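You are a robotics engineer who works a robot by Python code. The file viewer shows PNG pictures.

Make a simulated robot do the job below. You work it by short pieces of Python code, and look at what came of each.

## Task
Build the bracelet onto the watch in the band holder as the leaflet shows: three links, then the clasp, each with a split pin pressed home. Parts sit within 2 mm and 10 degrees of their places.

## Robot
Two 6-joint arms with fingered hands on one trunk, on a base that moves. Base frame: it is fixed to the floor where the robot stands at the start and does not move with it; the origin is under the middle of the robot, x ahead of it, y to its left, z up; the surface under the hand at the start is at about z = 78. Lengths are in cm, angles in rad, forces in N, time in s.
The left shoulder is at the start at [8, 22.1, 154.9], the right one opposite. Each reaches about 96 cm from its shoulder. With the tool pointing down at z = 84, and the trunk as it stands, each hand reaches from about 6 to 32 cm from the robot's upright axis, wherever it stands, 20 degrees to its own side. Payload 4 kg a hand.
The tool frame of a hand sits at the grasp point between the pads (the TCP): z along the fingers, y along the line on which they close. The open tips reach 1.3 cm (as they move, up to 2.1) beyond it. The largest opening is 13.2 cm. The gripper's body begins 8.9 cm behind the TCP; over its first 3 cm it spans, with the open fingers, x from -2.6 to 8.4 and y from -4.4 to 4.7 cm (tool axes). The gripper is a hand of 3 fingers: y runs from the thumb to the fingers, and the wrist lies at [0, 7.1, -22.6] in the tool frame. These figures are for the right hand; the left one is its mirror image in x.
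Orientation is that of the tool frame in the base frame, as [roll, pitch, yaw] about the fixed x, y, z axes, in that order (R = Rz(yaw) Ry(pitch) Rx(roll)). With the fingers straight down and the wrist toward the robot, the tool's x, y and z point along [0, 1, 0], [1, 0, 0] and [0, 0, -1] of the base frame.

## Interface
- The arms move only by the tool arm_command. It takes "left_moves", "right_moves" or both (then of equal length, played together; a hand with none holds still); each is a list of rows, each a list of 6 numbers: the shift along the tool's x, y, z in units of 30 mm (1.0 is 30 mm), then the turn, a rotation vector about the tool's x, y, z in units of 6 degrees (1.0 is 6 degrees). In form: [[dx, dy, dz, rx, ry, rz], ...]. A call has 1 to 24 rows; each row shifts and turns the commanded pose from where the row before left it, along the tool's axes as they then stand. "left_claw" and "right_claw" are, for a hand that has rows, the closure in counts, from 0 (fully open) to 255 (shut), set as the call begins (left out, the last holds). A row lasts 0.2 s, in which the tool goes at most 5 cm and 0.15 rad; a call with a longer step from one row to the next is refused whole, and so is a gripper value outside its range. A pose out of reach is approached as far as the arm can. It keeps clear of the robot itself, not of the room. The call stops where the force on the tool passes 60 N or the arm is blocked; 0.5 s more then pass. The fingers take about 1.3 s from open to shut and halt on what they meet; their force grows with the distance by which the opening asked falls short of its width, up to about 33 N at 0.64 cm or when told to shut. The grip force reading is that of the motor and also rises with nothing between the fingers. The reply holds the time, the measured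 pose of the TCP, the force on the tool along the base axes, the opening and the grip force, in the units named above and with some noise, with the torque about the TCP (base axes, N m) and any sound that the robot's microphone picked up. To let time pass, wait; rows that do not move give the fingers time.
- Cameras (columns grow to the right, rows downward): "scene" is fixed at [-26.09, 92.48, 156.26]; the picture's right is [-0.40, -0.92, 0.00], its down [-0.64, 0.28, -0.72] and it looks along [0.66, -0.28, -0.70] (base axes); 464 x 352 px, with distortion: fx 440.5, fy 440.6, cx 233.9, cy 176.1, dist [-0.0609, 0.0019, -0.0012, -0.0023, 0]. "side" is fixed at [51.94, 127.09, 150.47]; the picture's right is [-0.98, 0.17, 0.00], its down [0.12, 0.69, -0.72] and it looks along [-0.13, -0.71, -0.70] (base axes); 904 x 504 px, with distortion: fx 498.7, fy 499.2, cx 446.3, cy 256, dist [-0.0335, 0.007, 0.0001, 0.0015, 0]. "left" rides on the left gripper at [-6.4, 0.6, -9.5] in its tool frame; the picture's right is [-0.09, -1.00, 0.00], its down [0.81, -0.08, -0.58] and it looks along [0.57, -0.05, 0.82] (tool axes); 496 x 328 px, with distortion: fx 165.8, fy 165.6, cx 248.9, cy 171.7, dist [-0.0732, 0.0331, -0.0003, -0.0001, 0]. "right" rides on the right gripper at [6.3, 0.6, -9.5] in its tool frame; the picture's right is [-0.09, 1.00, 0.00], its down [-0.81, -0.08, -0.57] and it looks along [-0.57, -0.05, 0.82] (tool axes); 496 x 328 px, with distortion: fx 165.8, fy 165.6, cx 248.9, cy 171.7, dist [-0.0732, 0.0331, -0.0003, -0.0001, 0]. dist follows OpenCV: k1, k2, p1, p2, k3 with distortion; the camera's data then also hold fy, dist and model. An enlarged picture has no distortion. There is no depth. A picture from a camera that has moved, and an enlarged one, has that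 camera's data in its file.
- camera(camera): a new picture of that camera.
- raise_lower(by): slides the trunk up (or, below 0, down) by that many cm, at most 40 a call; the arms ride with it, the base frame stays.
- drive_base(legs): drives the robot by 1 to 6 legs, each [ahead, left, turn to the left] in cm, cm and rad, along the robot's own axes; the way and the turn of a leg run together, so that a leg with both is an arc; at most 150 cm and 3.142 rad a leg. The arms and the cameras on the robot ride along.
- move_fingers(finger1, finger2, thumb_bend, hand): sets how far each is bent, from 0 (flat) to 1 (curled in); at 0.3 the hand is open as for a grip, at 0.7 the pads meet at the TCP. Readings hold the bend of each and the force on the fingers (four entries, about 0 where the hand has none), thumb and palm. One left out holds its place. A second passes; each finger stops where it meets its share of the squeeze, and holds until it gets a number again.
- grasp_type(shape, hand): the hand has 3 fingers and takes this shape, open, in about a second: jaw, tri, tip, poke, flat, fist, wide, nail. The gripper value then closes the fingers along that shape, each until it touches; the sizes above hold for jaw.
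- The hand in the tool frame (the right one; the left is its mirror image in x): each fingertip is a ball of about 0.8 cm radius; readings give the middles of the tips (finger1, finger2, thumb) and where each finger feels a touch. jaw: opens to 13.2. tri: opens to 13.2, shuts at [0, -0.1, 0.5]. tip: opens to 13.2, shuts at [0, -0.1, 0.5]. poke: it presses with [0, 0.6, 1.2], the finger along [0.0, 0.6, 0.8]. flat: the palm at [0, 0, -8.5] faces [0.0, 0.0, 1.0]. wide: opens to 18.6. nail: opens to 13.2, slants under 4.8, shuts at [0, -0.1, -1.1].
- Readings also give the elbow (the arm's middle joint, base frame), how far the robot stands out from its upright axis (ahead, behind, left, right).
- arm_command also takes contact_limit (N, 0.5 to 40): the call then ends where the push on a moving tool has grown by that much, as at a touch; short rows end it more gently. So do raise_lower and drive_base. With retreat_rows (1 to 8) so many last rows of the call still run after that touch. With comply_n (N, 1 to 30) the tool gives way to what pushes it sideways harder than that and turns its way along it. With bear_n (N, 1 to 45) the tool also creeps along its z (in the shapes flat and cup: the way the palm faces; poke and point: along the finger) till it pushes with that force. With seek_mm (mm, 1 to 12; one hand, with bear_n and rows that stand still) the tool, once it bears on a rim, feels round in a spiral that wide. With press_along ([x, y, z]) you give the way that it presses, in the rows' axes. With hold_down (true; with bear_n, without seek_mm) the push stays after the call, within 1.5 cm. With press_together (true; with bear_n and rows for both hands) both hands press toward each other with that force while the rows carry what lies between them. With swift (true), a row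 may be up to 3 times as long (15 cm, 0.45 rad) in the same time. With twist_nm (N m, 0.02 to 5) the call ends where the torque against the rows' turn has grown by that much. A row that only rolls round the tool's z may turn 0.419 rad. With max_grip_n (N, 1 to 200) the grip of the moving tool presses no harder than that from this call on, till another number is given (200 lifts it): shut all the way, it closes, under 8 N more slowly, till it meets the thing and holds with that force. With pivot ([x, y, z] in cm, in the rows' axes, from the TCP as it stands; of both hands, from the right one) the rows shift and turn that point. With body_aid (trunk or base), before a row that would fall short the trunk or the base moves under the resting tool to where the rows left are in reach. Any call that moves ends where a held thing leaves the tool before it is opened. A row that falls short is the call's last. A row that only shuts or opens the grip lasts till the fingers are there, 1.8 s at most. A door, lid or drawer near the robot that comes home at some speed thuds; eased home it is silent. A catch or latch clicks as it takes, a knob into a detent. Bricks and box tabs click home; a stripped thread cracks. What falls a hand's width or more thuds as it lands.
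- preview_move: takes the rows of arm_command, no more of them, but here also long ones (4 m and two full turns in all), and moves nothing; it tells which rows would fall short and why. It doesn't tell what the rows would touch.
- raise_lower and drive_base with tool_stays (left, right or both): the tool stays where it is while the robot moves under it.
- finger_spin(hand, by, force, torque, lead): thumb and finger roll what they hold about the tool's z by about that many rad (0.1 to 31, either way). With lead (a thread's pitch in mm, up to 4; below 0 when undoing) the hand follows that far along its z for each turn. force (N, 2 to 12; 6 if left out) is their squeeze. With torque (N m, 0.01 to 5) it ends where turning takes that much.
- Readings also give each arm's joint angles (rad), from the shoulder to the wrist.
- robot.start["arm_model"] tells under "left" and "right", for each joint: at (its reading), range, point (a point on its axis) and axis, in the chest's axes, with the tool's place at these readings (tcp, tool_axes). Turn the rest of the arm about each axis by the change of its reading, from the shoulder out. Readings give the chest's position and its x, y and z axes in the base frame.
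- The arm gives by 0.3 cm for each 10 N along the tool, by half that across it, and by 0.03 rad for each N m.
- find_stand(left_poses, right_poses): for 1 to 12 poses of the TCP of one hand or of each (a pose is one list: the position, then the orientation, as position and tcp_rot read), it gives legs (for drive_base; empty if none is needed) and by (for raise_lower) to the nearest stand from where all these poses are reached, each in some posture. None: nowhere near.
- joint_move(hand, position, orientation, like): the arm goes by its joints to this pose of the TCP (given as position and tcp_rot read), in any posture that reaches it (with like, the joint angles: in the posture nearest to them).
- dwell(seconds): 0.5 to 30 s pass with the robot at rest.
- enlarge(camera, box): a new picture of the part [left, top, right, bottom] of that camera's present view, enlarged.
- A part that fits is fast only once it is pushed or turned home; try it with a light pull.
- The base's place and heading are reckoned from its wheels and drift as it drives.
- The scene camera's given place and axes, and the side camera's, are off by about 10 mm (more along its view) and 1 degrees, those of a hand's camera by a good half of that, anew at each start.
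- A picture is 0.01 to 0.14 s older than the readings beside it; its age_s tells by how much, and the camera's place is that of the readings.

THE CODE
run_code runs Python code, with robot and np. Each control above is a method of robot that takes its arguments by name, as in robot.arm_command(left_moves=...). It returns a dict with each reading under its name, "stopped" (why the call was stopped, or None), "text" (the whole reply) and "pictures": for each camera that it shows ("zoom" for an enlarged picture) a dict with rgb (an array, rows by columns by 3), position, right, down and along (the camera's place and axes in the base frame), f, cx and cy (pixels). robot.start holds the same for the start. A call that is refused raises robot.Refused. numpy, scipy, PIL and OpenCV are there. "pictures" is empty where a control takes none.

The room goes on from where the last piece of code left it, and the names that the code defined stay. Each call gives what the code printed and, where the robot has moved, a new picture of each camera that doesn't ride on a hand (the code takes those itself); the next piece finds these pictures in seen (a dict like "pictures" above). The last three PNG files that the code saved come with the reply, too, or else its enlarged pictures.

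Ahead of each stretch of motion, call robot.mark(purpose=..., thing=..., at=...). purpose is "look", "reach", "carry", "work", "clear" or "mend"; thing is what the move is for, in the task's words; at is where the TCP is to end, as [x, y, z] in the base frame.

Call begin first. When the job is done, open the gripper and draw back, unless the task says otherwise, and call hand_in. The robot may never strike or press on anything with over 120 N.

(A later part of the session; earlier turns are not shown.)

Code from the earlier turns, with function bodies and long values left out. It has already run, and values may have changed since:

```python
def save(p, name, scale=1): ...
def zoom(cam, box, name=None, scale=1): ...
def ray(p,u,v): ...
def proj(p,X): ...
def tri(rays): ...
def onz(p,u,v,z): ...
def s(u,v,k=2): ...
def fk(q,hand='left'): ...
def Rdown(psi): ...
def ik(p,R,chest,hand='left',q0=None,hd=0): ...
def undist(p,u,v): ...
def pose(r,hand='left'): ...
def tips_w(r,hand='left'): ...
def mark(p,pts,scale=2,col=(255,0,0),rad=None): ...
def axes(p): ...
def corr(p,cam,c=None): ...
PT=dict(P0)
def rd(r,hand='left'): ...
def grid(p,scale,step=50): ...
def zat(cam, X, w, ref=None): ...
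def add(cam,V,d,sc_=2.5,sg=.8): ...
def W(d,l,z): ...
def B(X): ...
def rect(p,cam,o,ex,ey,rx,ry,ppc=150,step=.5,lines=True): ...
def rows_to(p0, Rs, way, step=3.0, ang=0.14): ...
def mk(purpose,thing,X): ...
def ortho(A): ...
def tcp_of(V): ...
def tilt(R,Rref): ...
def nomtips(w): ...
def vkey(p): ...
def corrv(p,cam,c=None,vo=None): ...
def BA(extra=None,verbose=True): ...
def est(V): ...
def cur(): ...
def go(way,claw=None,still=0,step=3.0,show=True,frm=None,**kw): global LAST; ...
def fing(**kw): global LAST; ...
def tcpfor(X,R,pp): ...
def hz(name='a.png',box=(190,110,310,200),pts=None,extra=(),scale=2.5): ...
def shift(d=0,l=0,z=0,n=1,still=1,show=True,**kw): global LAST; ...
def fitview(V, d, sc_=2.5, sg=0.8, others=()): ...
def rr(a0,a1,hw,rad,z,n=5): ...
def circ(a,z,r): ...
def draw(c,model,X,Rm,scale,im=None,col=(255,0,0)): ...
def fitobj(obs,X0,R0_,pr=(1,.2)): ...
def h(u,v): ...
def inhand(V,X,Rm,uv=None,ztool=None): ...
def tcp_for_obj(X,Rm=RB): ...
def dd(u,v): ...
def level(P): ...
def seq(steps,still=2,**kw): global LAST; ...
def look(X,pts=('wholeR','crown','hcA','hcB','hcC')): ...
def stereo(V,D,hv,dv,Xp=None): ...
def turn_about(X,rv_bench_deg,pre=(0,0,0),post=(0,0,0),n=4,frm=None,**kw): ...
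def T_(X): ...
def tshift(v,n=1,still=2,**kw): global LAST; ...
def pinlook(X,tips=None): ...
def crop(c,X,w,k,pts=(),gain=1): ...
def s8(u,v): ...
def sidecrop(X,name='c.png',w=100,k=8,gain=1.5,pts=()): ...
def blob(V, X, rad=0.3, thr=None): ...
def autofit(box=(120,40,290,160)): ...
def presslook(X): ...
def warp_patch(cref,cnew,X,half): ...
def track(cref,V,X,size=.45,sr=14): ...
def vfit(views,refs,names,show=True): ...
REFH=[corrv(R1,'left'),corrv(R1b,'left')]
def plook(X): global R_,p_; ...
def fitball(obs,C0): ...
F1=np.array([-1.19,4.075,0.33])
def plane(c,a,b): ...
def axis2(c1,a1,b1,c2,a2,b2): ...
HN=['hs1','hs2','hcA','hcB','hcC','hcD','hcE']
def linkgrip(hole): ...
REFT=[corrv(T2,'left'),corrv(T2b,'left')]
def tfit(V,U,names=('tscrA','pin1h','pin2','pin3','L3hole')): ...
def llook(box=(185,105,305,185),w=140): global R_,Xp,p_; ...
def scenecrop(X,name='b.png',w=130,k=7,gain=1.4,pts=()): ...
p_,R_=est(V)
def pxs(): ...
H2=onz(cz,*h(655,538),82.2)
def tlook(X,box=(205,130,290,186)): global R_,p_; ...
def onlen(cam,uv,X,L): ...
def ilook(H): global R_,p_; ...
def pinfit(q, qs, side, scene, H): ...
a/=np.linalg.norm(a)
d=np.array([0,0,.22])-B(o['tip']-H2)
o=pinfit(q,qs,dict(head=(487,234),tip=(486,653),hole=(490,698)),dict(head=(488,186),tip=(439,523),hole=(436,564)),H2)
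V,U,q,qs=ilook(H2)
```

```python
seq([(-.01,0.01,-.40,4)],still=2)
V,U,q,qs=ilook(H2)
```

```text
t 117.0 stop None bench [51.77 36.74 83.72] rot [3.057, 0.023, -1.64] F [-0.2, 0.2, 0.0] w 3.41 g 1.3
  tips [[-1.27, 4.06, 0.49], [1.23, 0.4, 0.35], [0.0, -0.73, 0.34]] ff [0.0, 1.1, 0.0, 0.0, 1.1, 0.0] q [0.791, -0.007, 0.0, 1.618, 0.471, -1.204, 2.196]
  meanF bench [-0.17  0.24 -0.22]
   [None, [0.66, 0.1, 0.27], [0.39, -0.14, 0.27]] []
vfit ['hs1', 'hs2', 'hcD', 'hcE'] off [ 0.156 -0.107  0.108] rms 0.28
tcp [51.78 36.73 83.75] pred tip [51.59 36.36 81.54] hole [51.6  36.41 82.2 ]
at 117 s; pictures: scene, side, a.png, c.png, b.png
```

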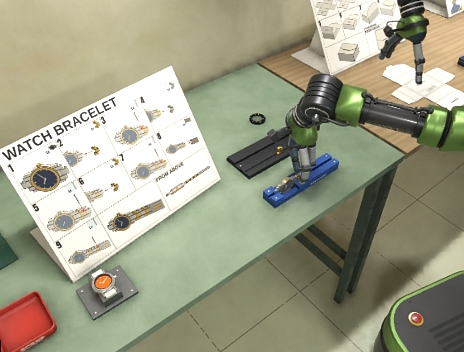

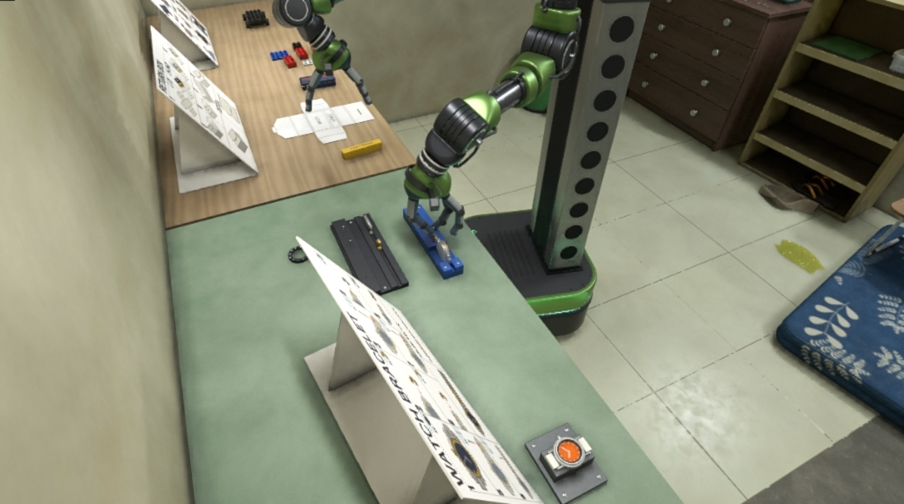

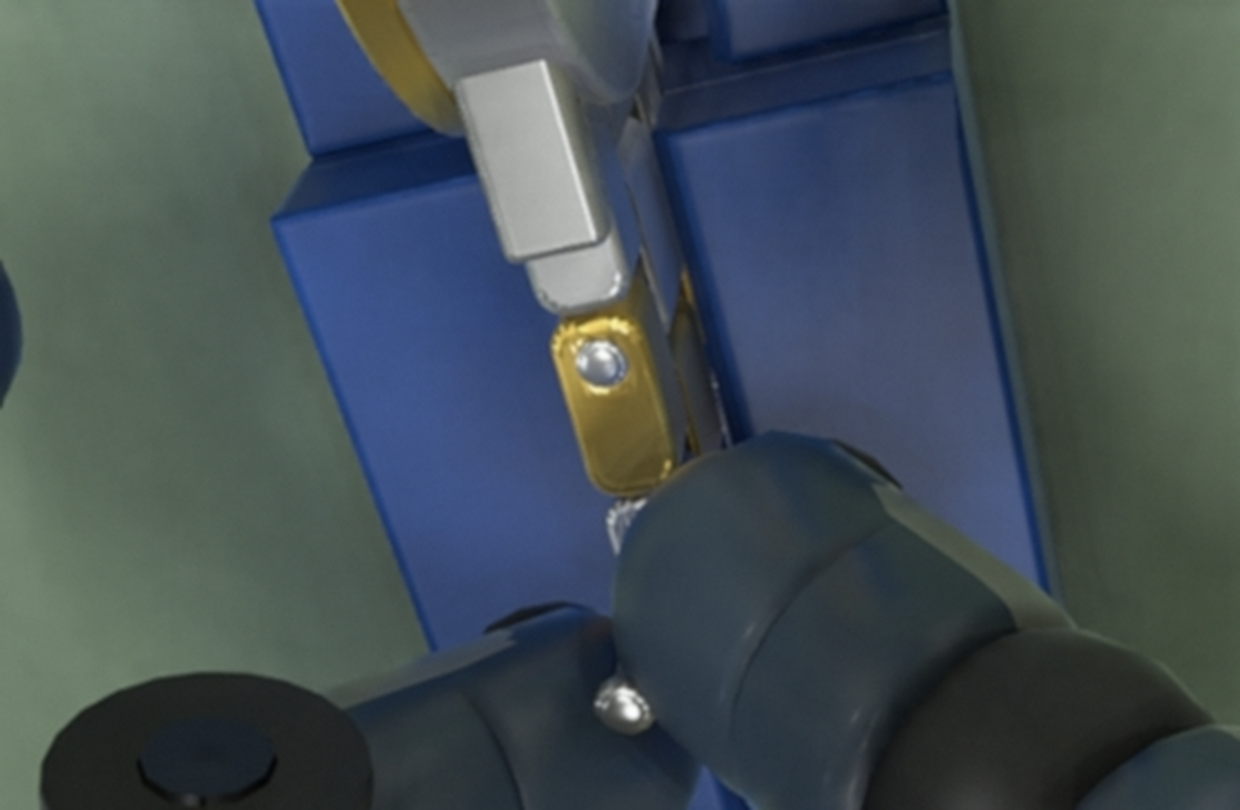

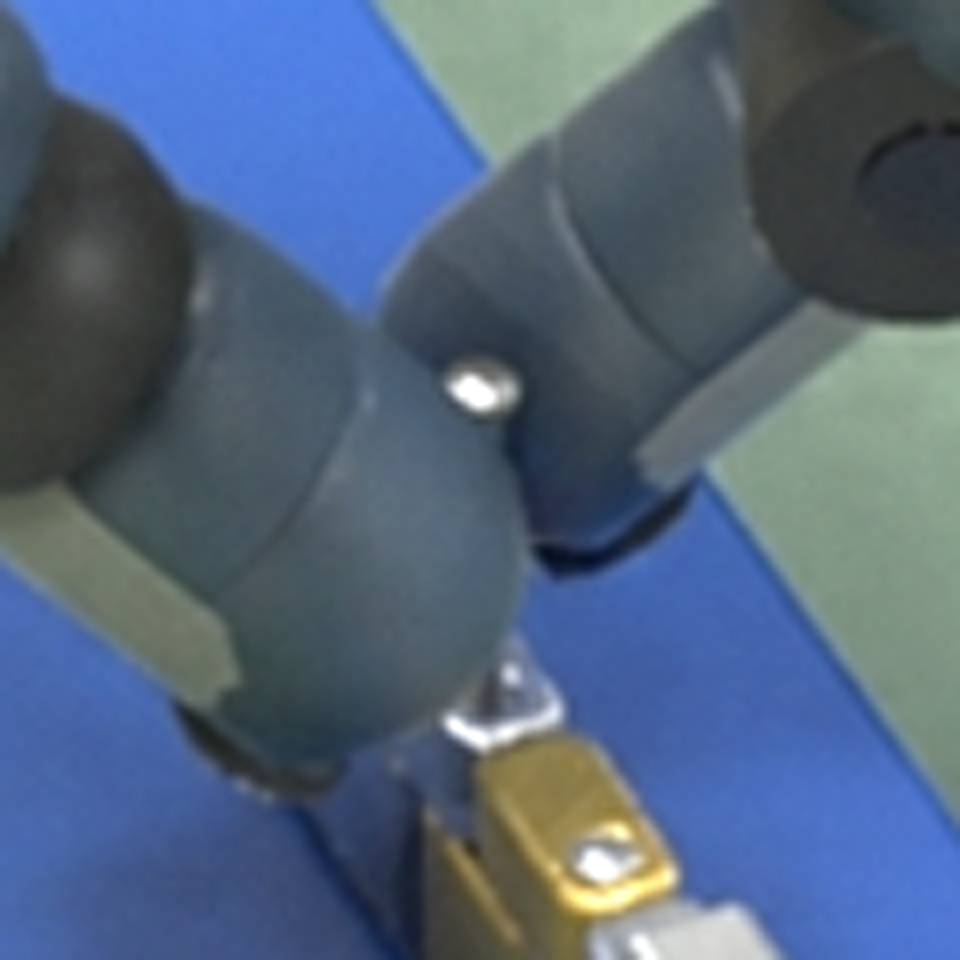

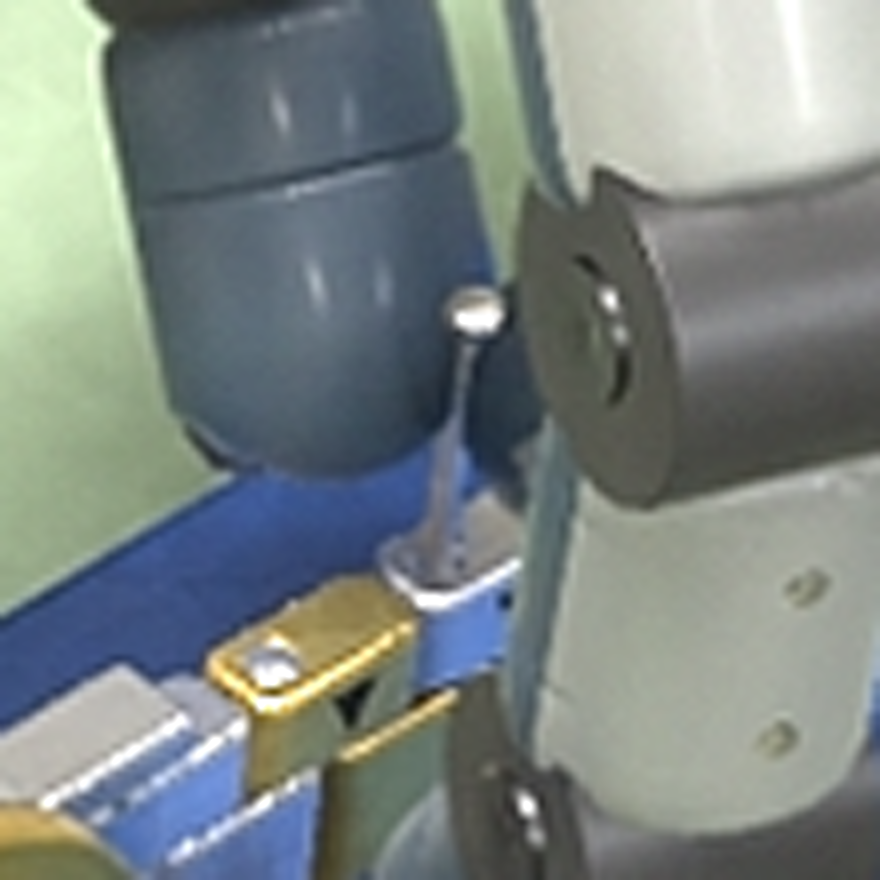

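```python
mk('clear','pin 2',p_+W(0,0,2))
fing(finger2=.686,thumb_bend=.675)
V,U,q,qs=ilook(H2)
```

```text
t 117.9 stop None bench [51.78 36.73 83.72] rot [3.057, 0.023, -1.64] F [0.2, 0.7, 0.0] w 4.07 g 0.0
  tips [[-1.27, 4.06, 0.49], [1.18, 1.14, 0.63], [0.08, -1.36, 0.4]] ff [0.0, 0.0, 0.1, 0.0, 0.0, 0.1] q [0.791, -0.007, 0.0, 1.62, 0.471, -1.204, 2.196]
  bend [0.5, 0.68, 0.67] []
vfit ['hs1', 'hs2', 'hcD', 'hcE'] off [ 0.149 -0.11   0.116] rms 0.26
tcp [51.78 36.73 83.76] pred tip [51.6  36.35 81.55] hole [51.6  36.41 82.2 ]
at 118 s; pictures: scene, side, a.png, c.png, b.png
```

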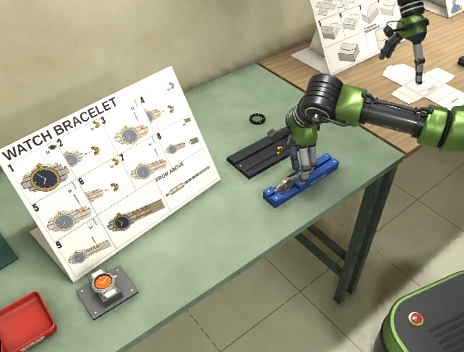

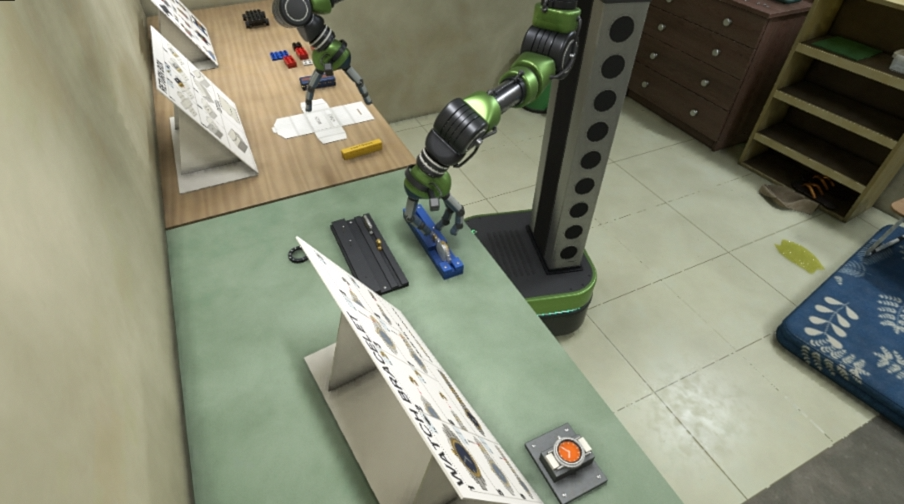

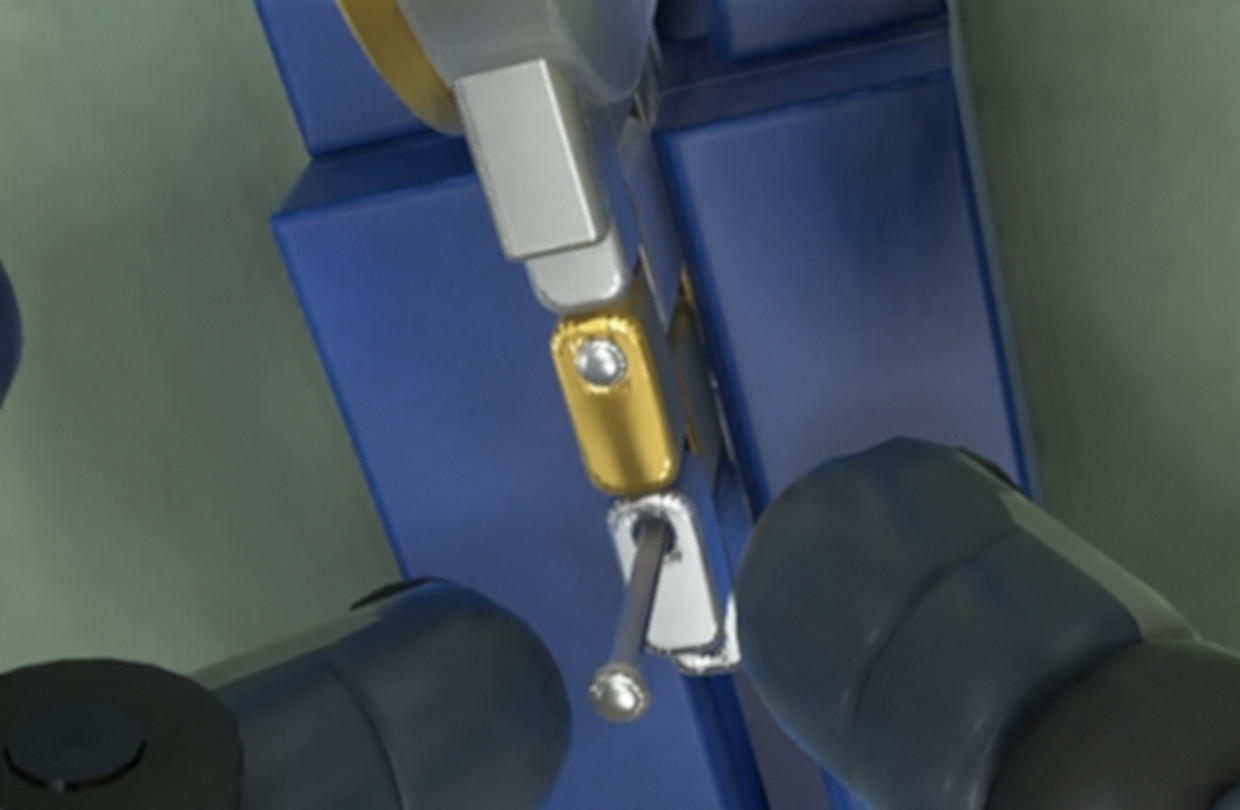

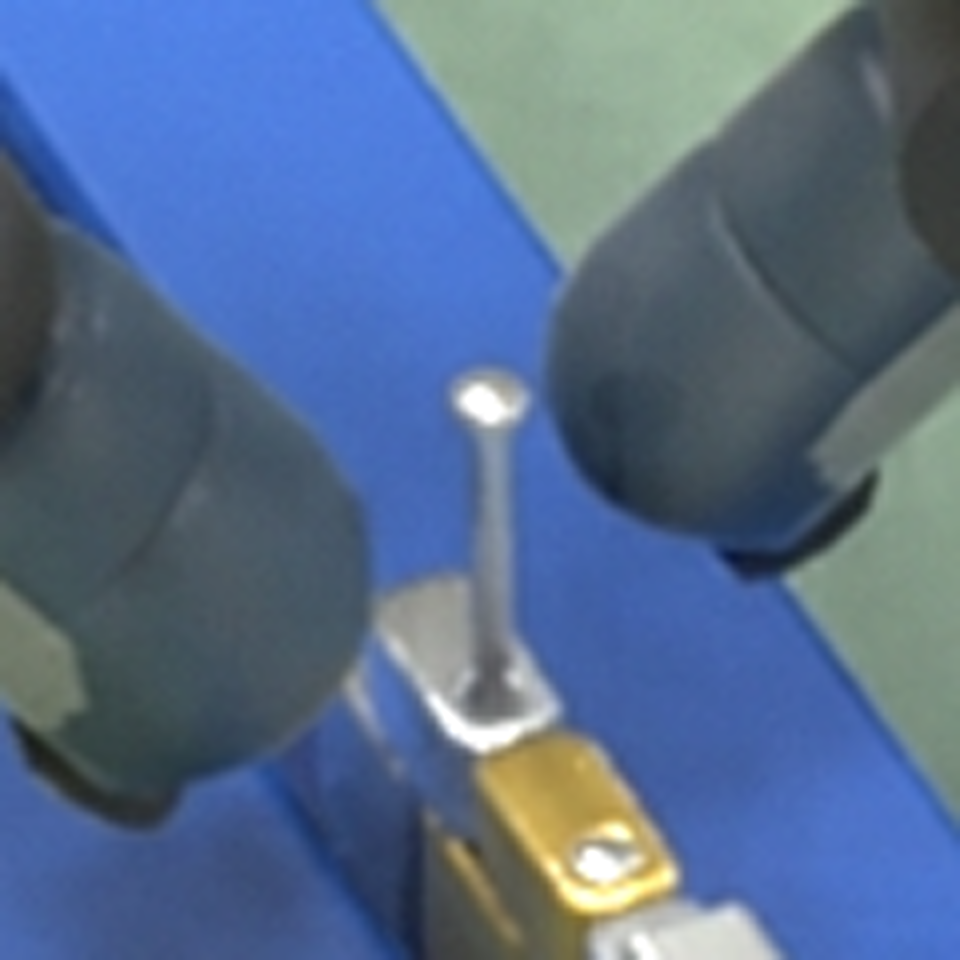

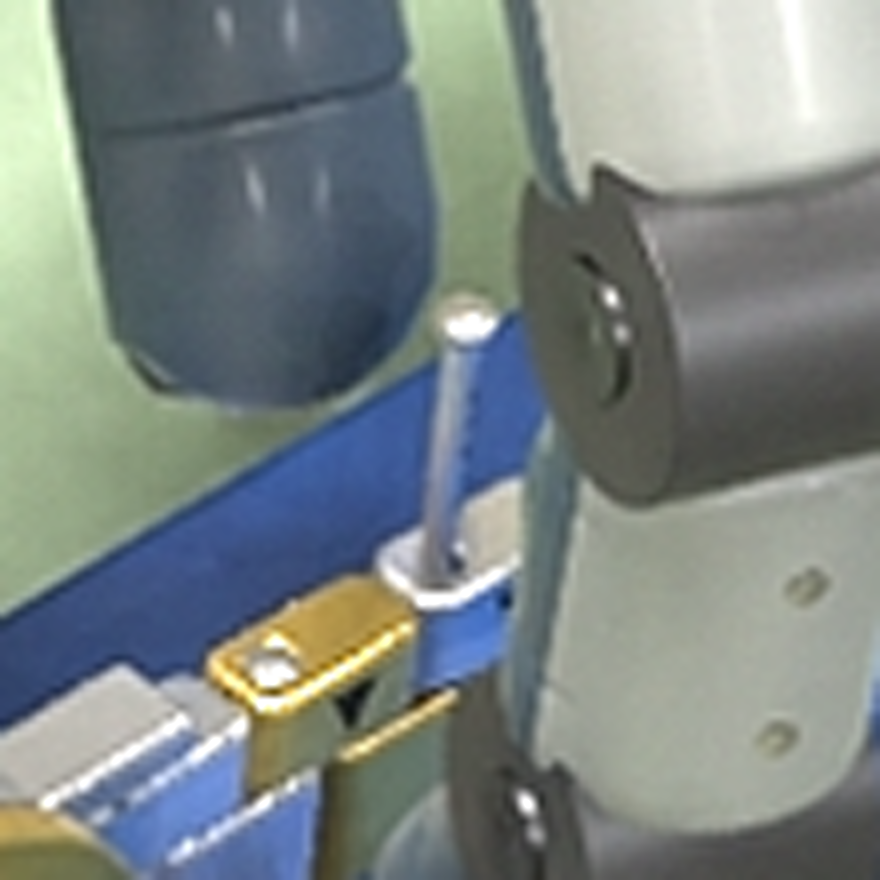

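```python
o=pinfit(q,qs,dict(head=(490,397),hole=(490,698)),dict(head=(467,318),hole=(436,564)),H2)
RPR=Rdown(160)
def over_head(hd,H,p,R):
    C=hd*.7+.3*np.r_[H[:2],hd[2]]+W(0,0,1.08); pt=C-RPR@F1
    mk('work','pin',pt)
    go([(p+W(0,0,.8),R,1),(p+W(0,0,2.05),R,1),(pt+W(0,0,.45),RPR,3),(pt,RPR,1)],still=2,frm=(p,R)); return C
hd2=o['head']
robot.mark(purpose='clear',thing='pin 2',at=[round(float(x),1) for x in p_+W(0,0,2)])
C=hd2*.7+.3*np.r_[H2[:2],hd2[2]]+W(0,0,1.08); pt=C-RPR@F1
mk('reach','pin 2',pt)
go([(p_+W(0,0,.8),R_,1),(p_+W(0,0,2.05),R_,1),(pt+W(0,0,.45),RPR,3),(pt,RPR,1)],still=2,frm=(p_,R_))
def plook(X):
    global p_,R_
    V=zoom('left',(135,85,245,158)); U=zoom('left',(20,0,270,165)); vfit([V,U],REFH,HN); p_,R_=est(V)
    save(mark(corrv(V,'left'),[p_+R_@F1],2.5,rad=.8),'a.png'); q=sidecrop(X,w=120,gain=1.5)
    print('tcp',B(p_).round(2),'ball',B(p_+R_@F1).round(2)); return V,U,q
V,U,q=plook(H2+W(0,0,1.2)); print(B(C).round(2)); qs=scenecrop(H2+W(0,0,.8),w=110,k=8)
```

```text
head [-0.002  0.021  1.734] 0.003 tool [ 0.338  0.093 -0.17 ]
offs [-2. -2.] [-2. -6.]
t 119.6 stop None bench [54.2  33.09 85.32] rot [3.14, 0.005, -1.919] F [-0.4, 0.2, 0.9] w 4.07 g 0.1
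  tips [[-1.27, 4.06, 0.49], [1.2, 1.06, 0.47], [0.08, -1.36, 0.4]] ff [0.0, 0.1, 0.1, 0.0, 0.1, 0.0] q [0.752, 0.021, 0.0, 1.618, 0.63, -1.326, 1.981]
vfit ['hs2', 'hcD', 'hcE'] off [ 0.033 -0.095 -0.019] rms 0.21
tcp [54.23 33.16 85.24] ball [51.61 36.5  84.91]
[51.6  36.42 85.01]
at 120 s; pictures: scene, side, a.png, c.png, b.png
```

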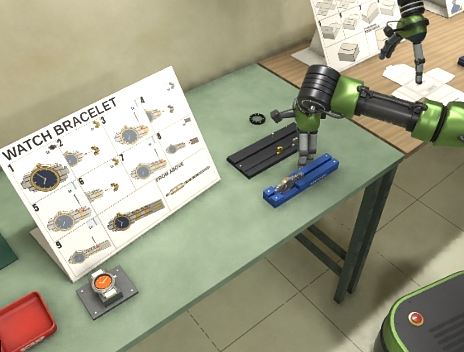

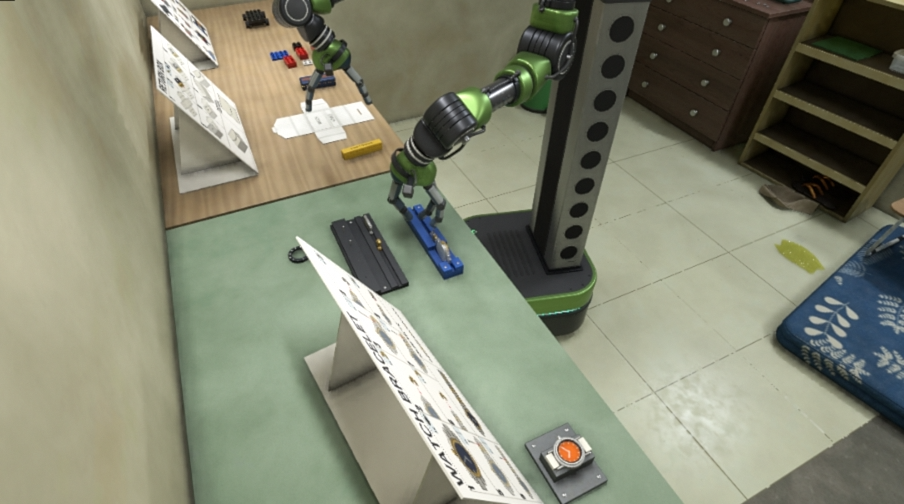

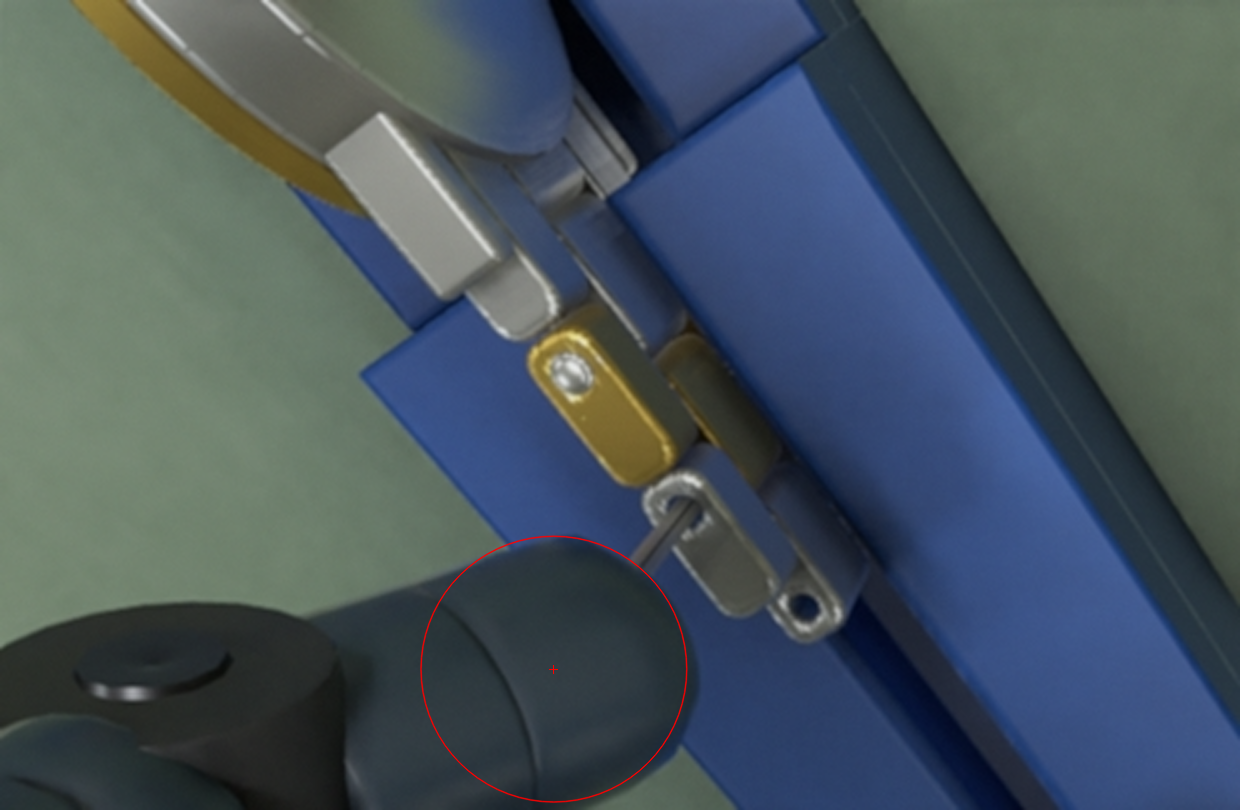

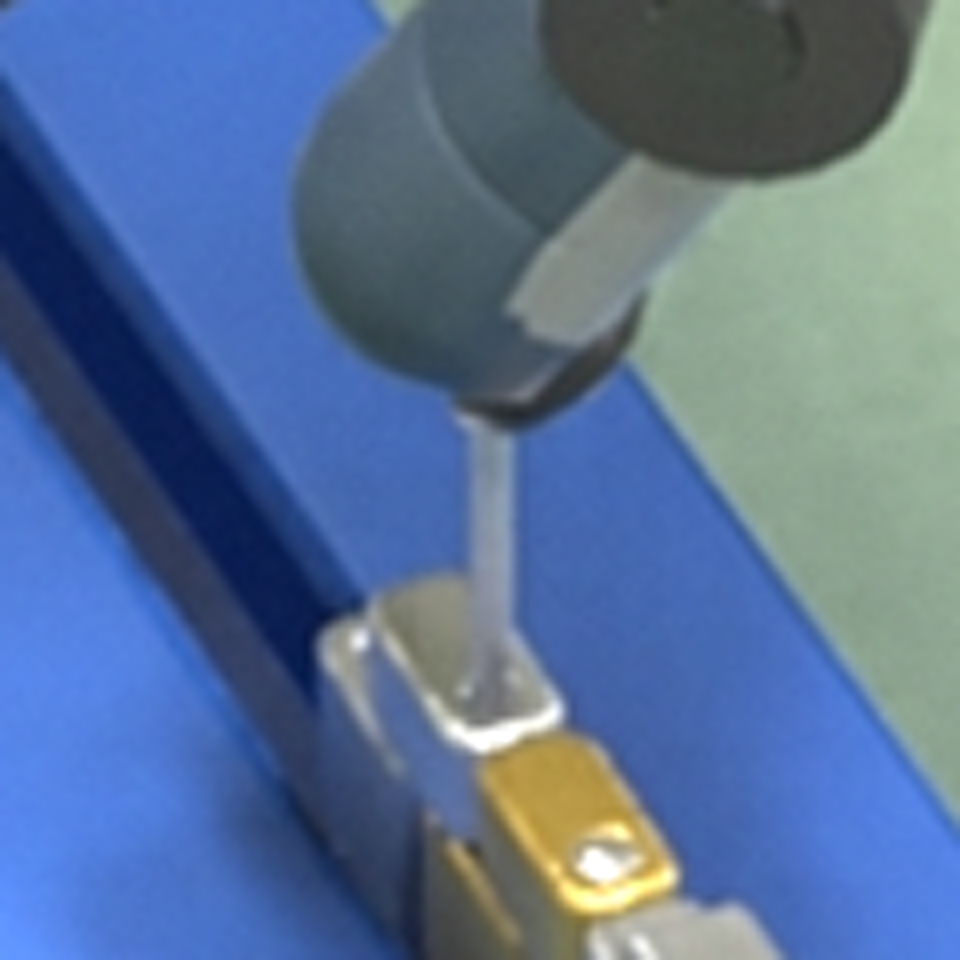

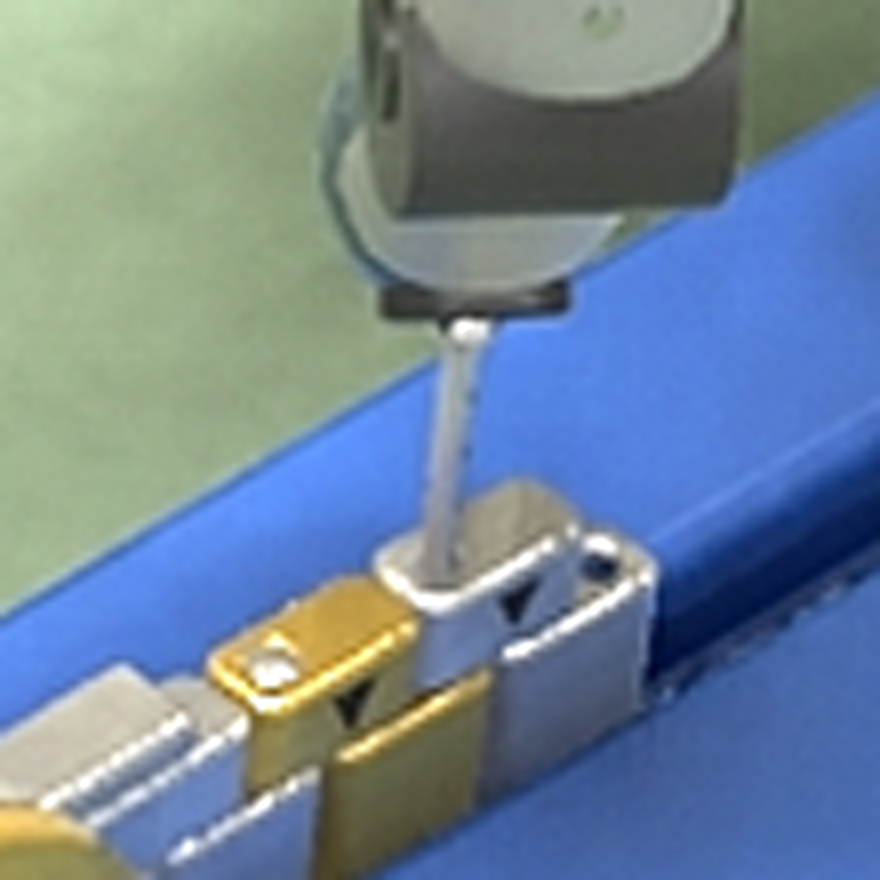

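```python
mk('work','pin 2',p_+W(0,0,-2))
seq([(-.02,-.03,-.15,1),(0,0,-.7,5)],still=1,contact_limit=7)
V,U,q=plook(H2+W(0,0,1.2)); qs=scenecrop(H2+W(0,0,.8),w=110,k=8)
```

```text
t 121.4 stop None bench [54.26 33.18 84.46] rot [3.138, 0.005, -1.917] F [0.3, 0.5, 1.8] w 4.1 g 1.4
  tips [[-1.21, 4.18, 0.43], [1.2, 1.06, 0.47], [0.08, -1.36, 0.4]] ff [2.1, 0.0, 0.1, 0.0, 0.0, 0.0] q [0.75, 0.023, 0.0, 1.593, 0.63, -1.306, 1.97]
   [[-1.12, 4.04, 1.31], None, None] []
vfit ['hs2', 'hcE'] off [ 0.041  0.08  -0.013] rms 0.16
tcp [54.12 33.17 84.38] ball [51.5  36.51 84.06]
at 122 s; pictures: scene, side, a.png, c.png, b.png
```

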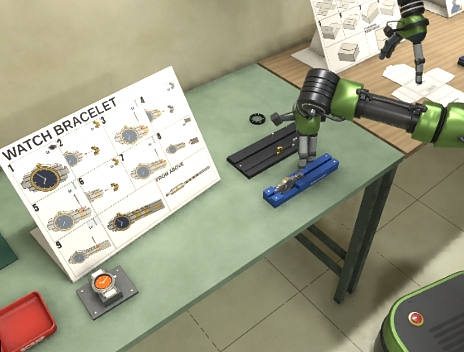

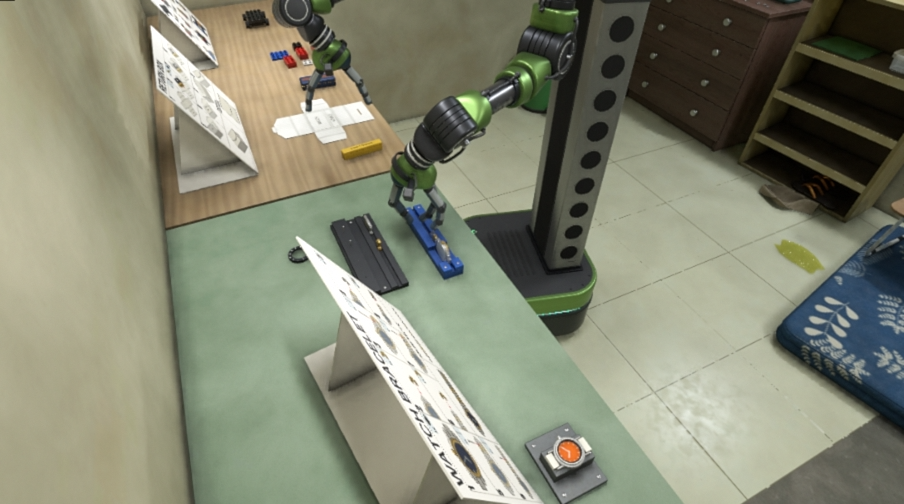

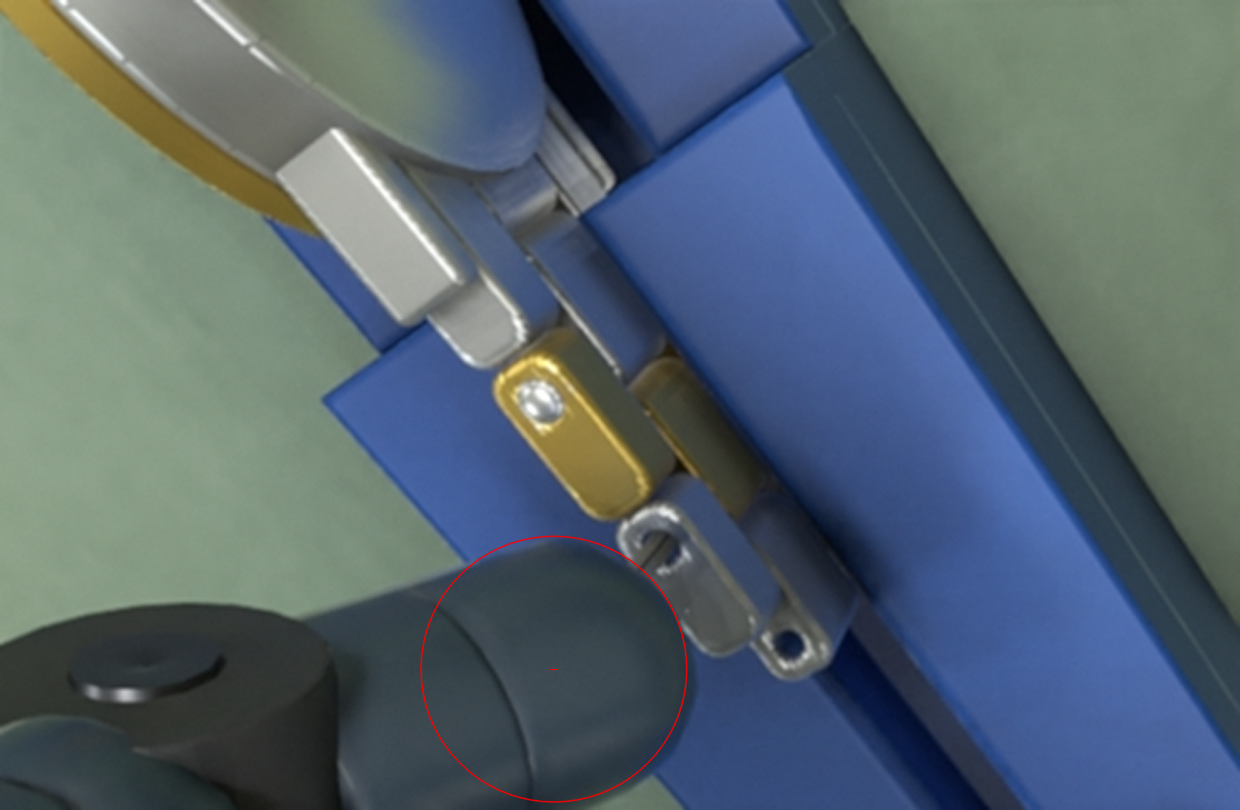

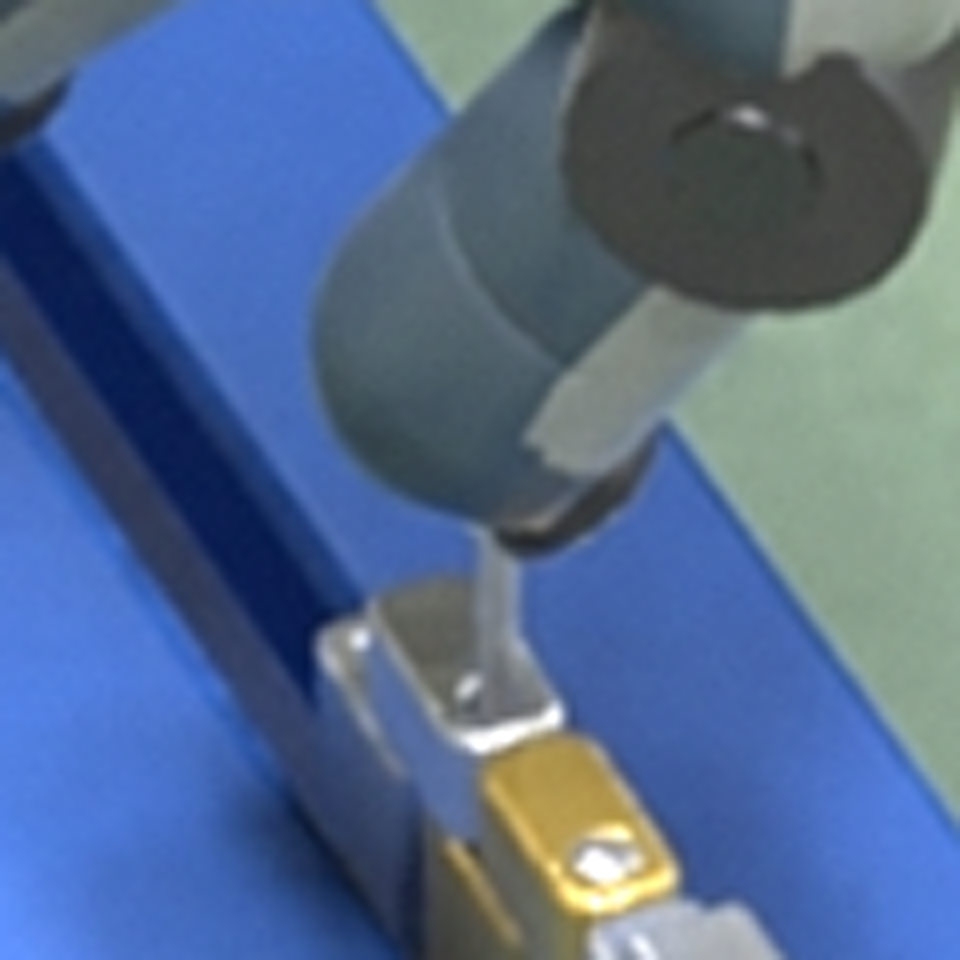

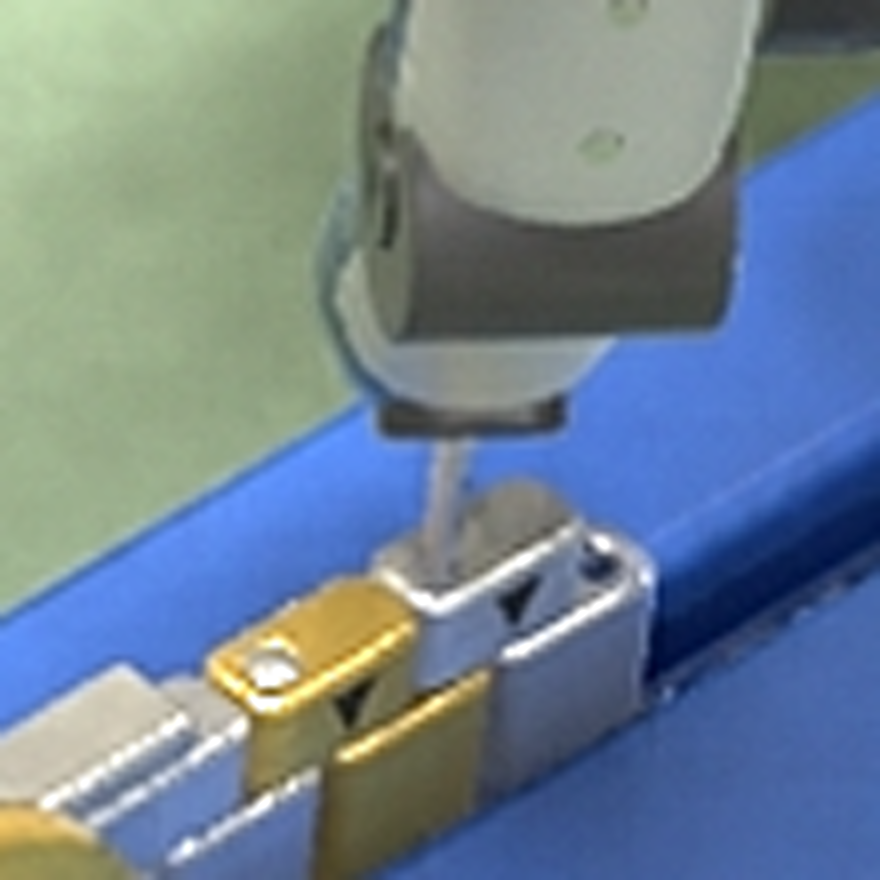

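```python
seq([(.04,-.02,-.4,2),(0,0,-1.05,6)],still=2,contact_limit=12)
V,U,q=plook(H2+W(0,0,.6))
```

```text
t 123.7 stop None bench [54.24 33.15 83.24] rot [3.133, 0.006, -1.917] F [0.0, -0.1, 7.1] w 4.12 g 2.8
  tips [[-1.21, 4.18, 0.43], [1.2, 1.06, 0.47], [0.08, -1.36, 0.4]] ff [7.2, 0.0, 0.0, 0.0, 0.1, 0.0] q [0.745, 0.024, 0.0, 1.557, 0.63, -1.276, 1.951]
  meanF bench [0.59 0.2  6.63]
   [[-1.11, 4.06, 1.31], None, None] ['heard: snap']
vfit ['hcE'] off [ 0.039  0.03  -0.014] rms 0.02
tcp [54.2  33.1  83.26] ball [51.58 36.44 82.97]
at 124 s; pictures: scene, side, a.png, c.png
```

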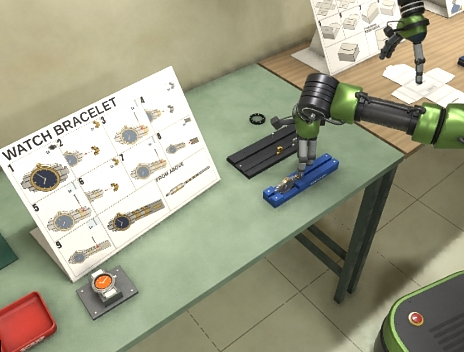

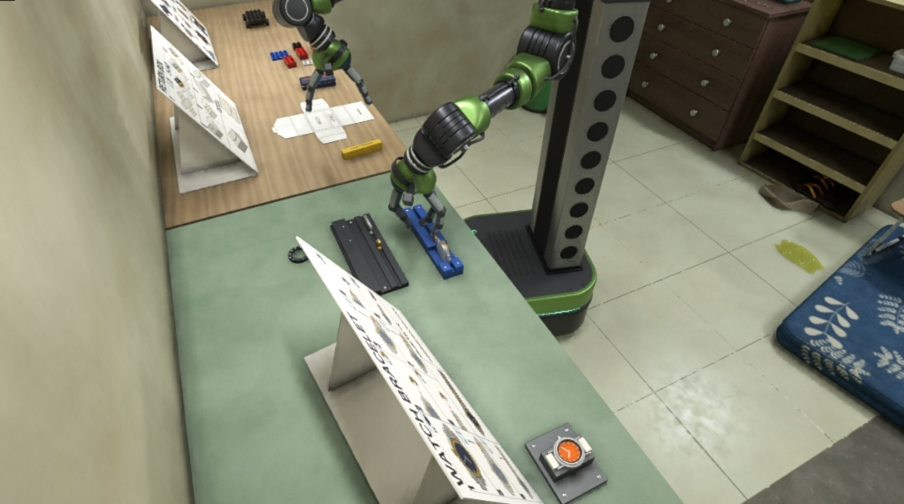

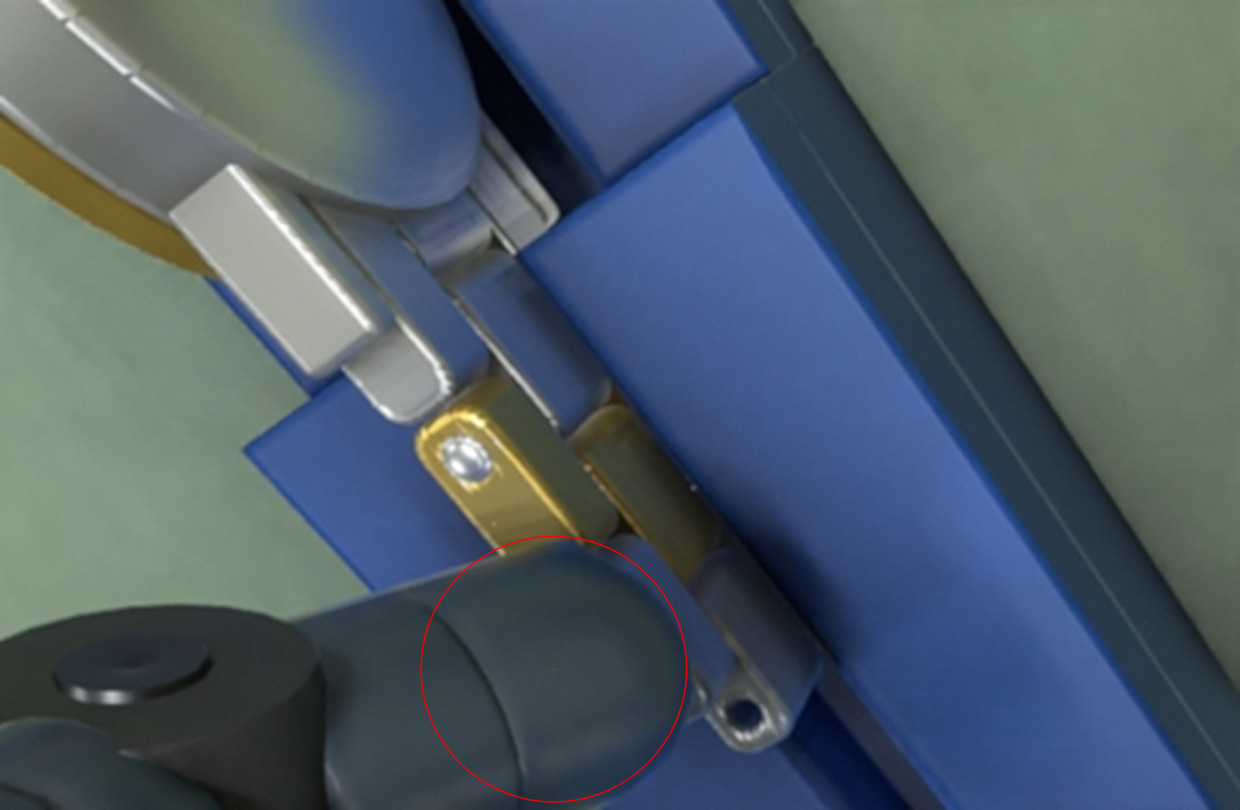

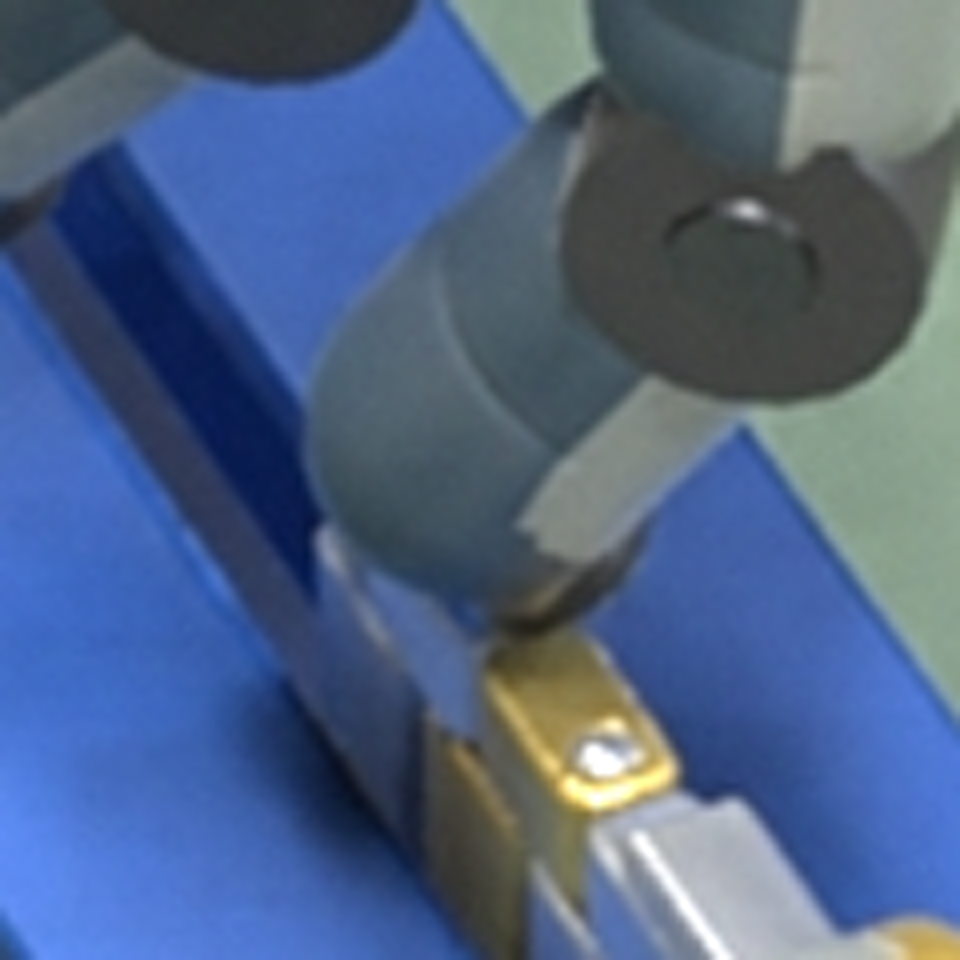

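```python
RL=Rdown(155.5); PP=np.array([.636,-.27,.43])
def linkgrip(hole,back=.5): return W(B(hole)[0],B(hole)[1]-back,80.97)-RL@PP
g3=linkgrip(PT['L3hole']); print(B(g3))
p,R=cur(); p=p+W(0,0,-.2)
mk('clear','pin 2',p+W(0,0,2.2))
mk('reach','gold link',g3)
go([(p+W(0,0,1.1),R,1),(p+W(.8,0,2.2),R,1),(g3+W(-1.2,0,3.4),RL,3),(g3+W(0,0,1.8),RL,2)],still=1,frm=(p,R))
fing(thumb_bend=.66)
def tlook(box=(205,130,290,186),Rref=None):
    global p_,R_
    V=zoom('left',box); U=zoom('left',(100,0,496,262)); vfit([U],REFT,['tscrA','pin1h','pin2h','pin3','pin4']); p_,R_=est(V)
    print('tcp',B(p_).round(2),tilt(R_,RL if Rref is None else Rref)); save(V,'a.png',2.5); return V,U
PT['pin2h']=onz(corrv(REFT[2],'left',c=np.zeros(6),vo=np.zeros(6)) if False else REFT[2],*h(479.5,478),79.8) if False else PT['pin2h']
V,U=tlook(box=(190,115,300,188))
save(mark(corrv(V,'left'),[PT['L3hole'],PT['L3low']],2.5),'a.png')
save(mark(corrv(U,'left'),[PT[k] for k in ('tscrA','pin1h','pin2h','pin3','pin4','L3hole','Chole')],2.5),'b.png')
q=sidecrop(H2,w=120,gain=1.5)
```

```text
[62.74397353 33.25621837 81.4       ]
t 125.7 stop None bench [62.86 33.2  83.23] rot [-3.139, -0.011, -1.993] F [-0.1, -0.4, 0.3] w 4.12 g 0.1
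  tips [[-1.21, 4.18, 0.43], [1.2, 1.06, 0.47], [0.08, -1.36, 0.4]] ff [0.1, 0.0, 0.0, 0.0, 0.0, 0.1] q [0.679, 0.262, 0.0, 1.255, 0.661, -1.236, 1.909]
t 126.6 stop None bench [62.82 33.23 83.23] rot [-3.138, -0.01, -2.003] F [0.3, -0.4, -1.0] w 4.21 g 0.0
  tips [[-1.21, 4.18, 0.43], [1.2, 1.06, 0.47], [-0.05, -1.48, 0.38]] ff [0.0, 0.0, 0.0, 0.0, 0.0, 0.0] q [0.681, 0.264, 0.0, 1.251, 0.663, -1.241, 1.901]
  bend [0.5, 0.68, 0.66] []
vfit ['pin3', 'pin4'] off [-0.034 -0.098  0.084] rms 0.09
tcp [62.76 33.29 83.27] [-0.62  0.18 -0.18]
at 127 s; pictures: scene, side, a.png, b.png, c.png
```

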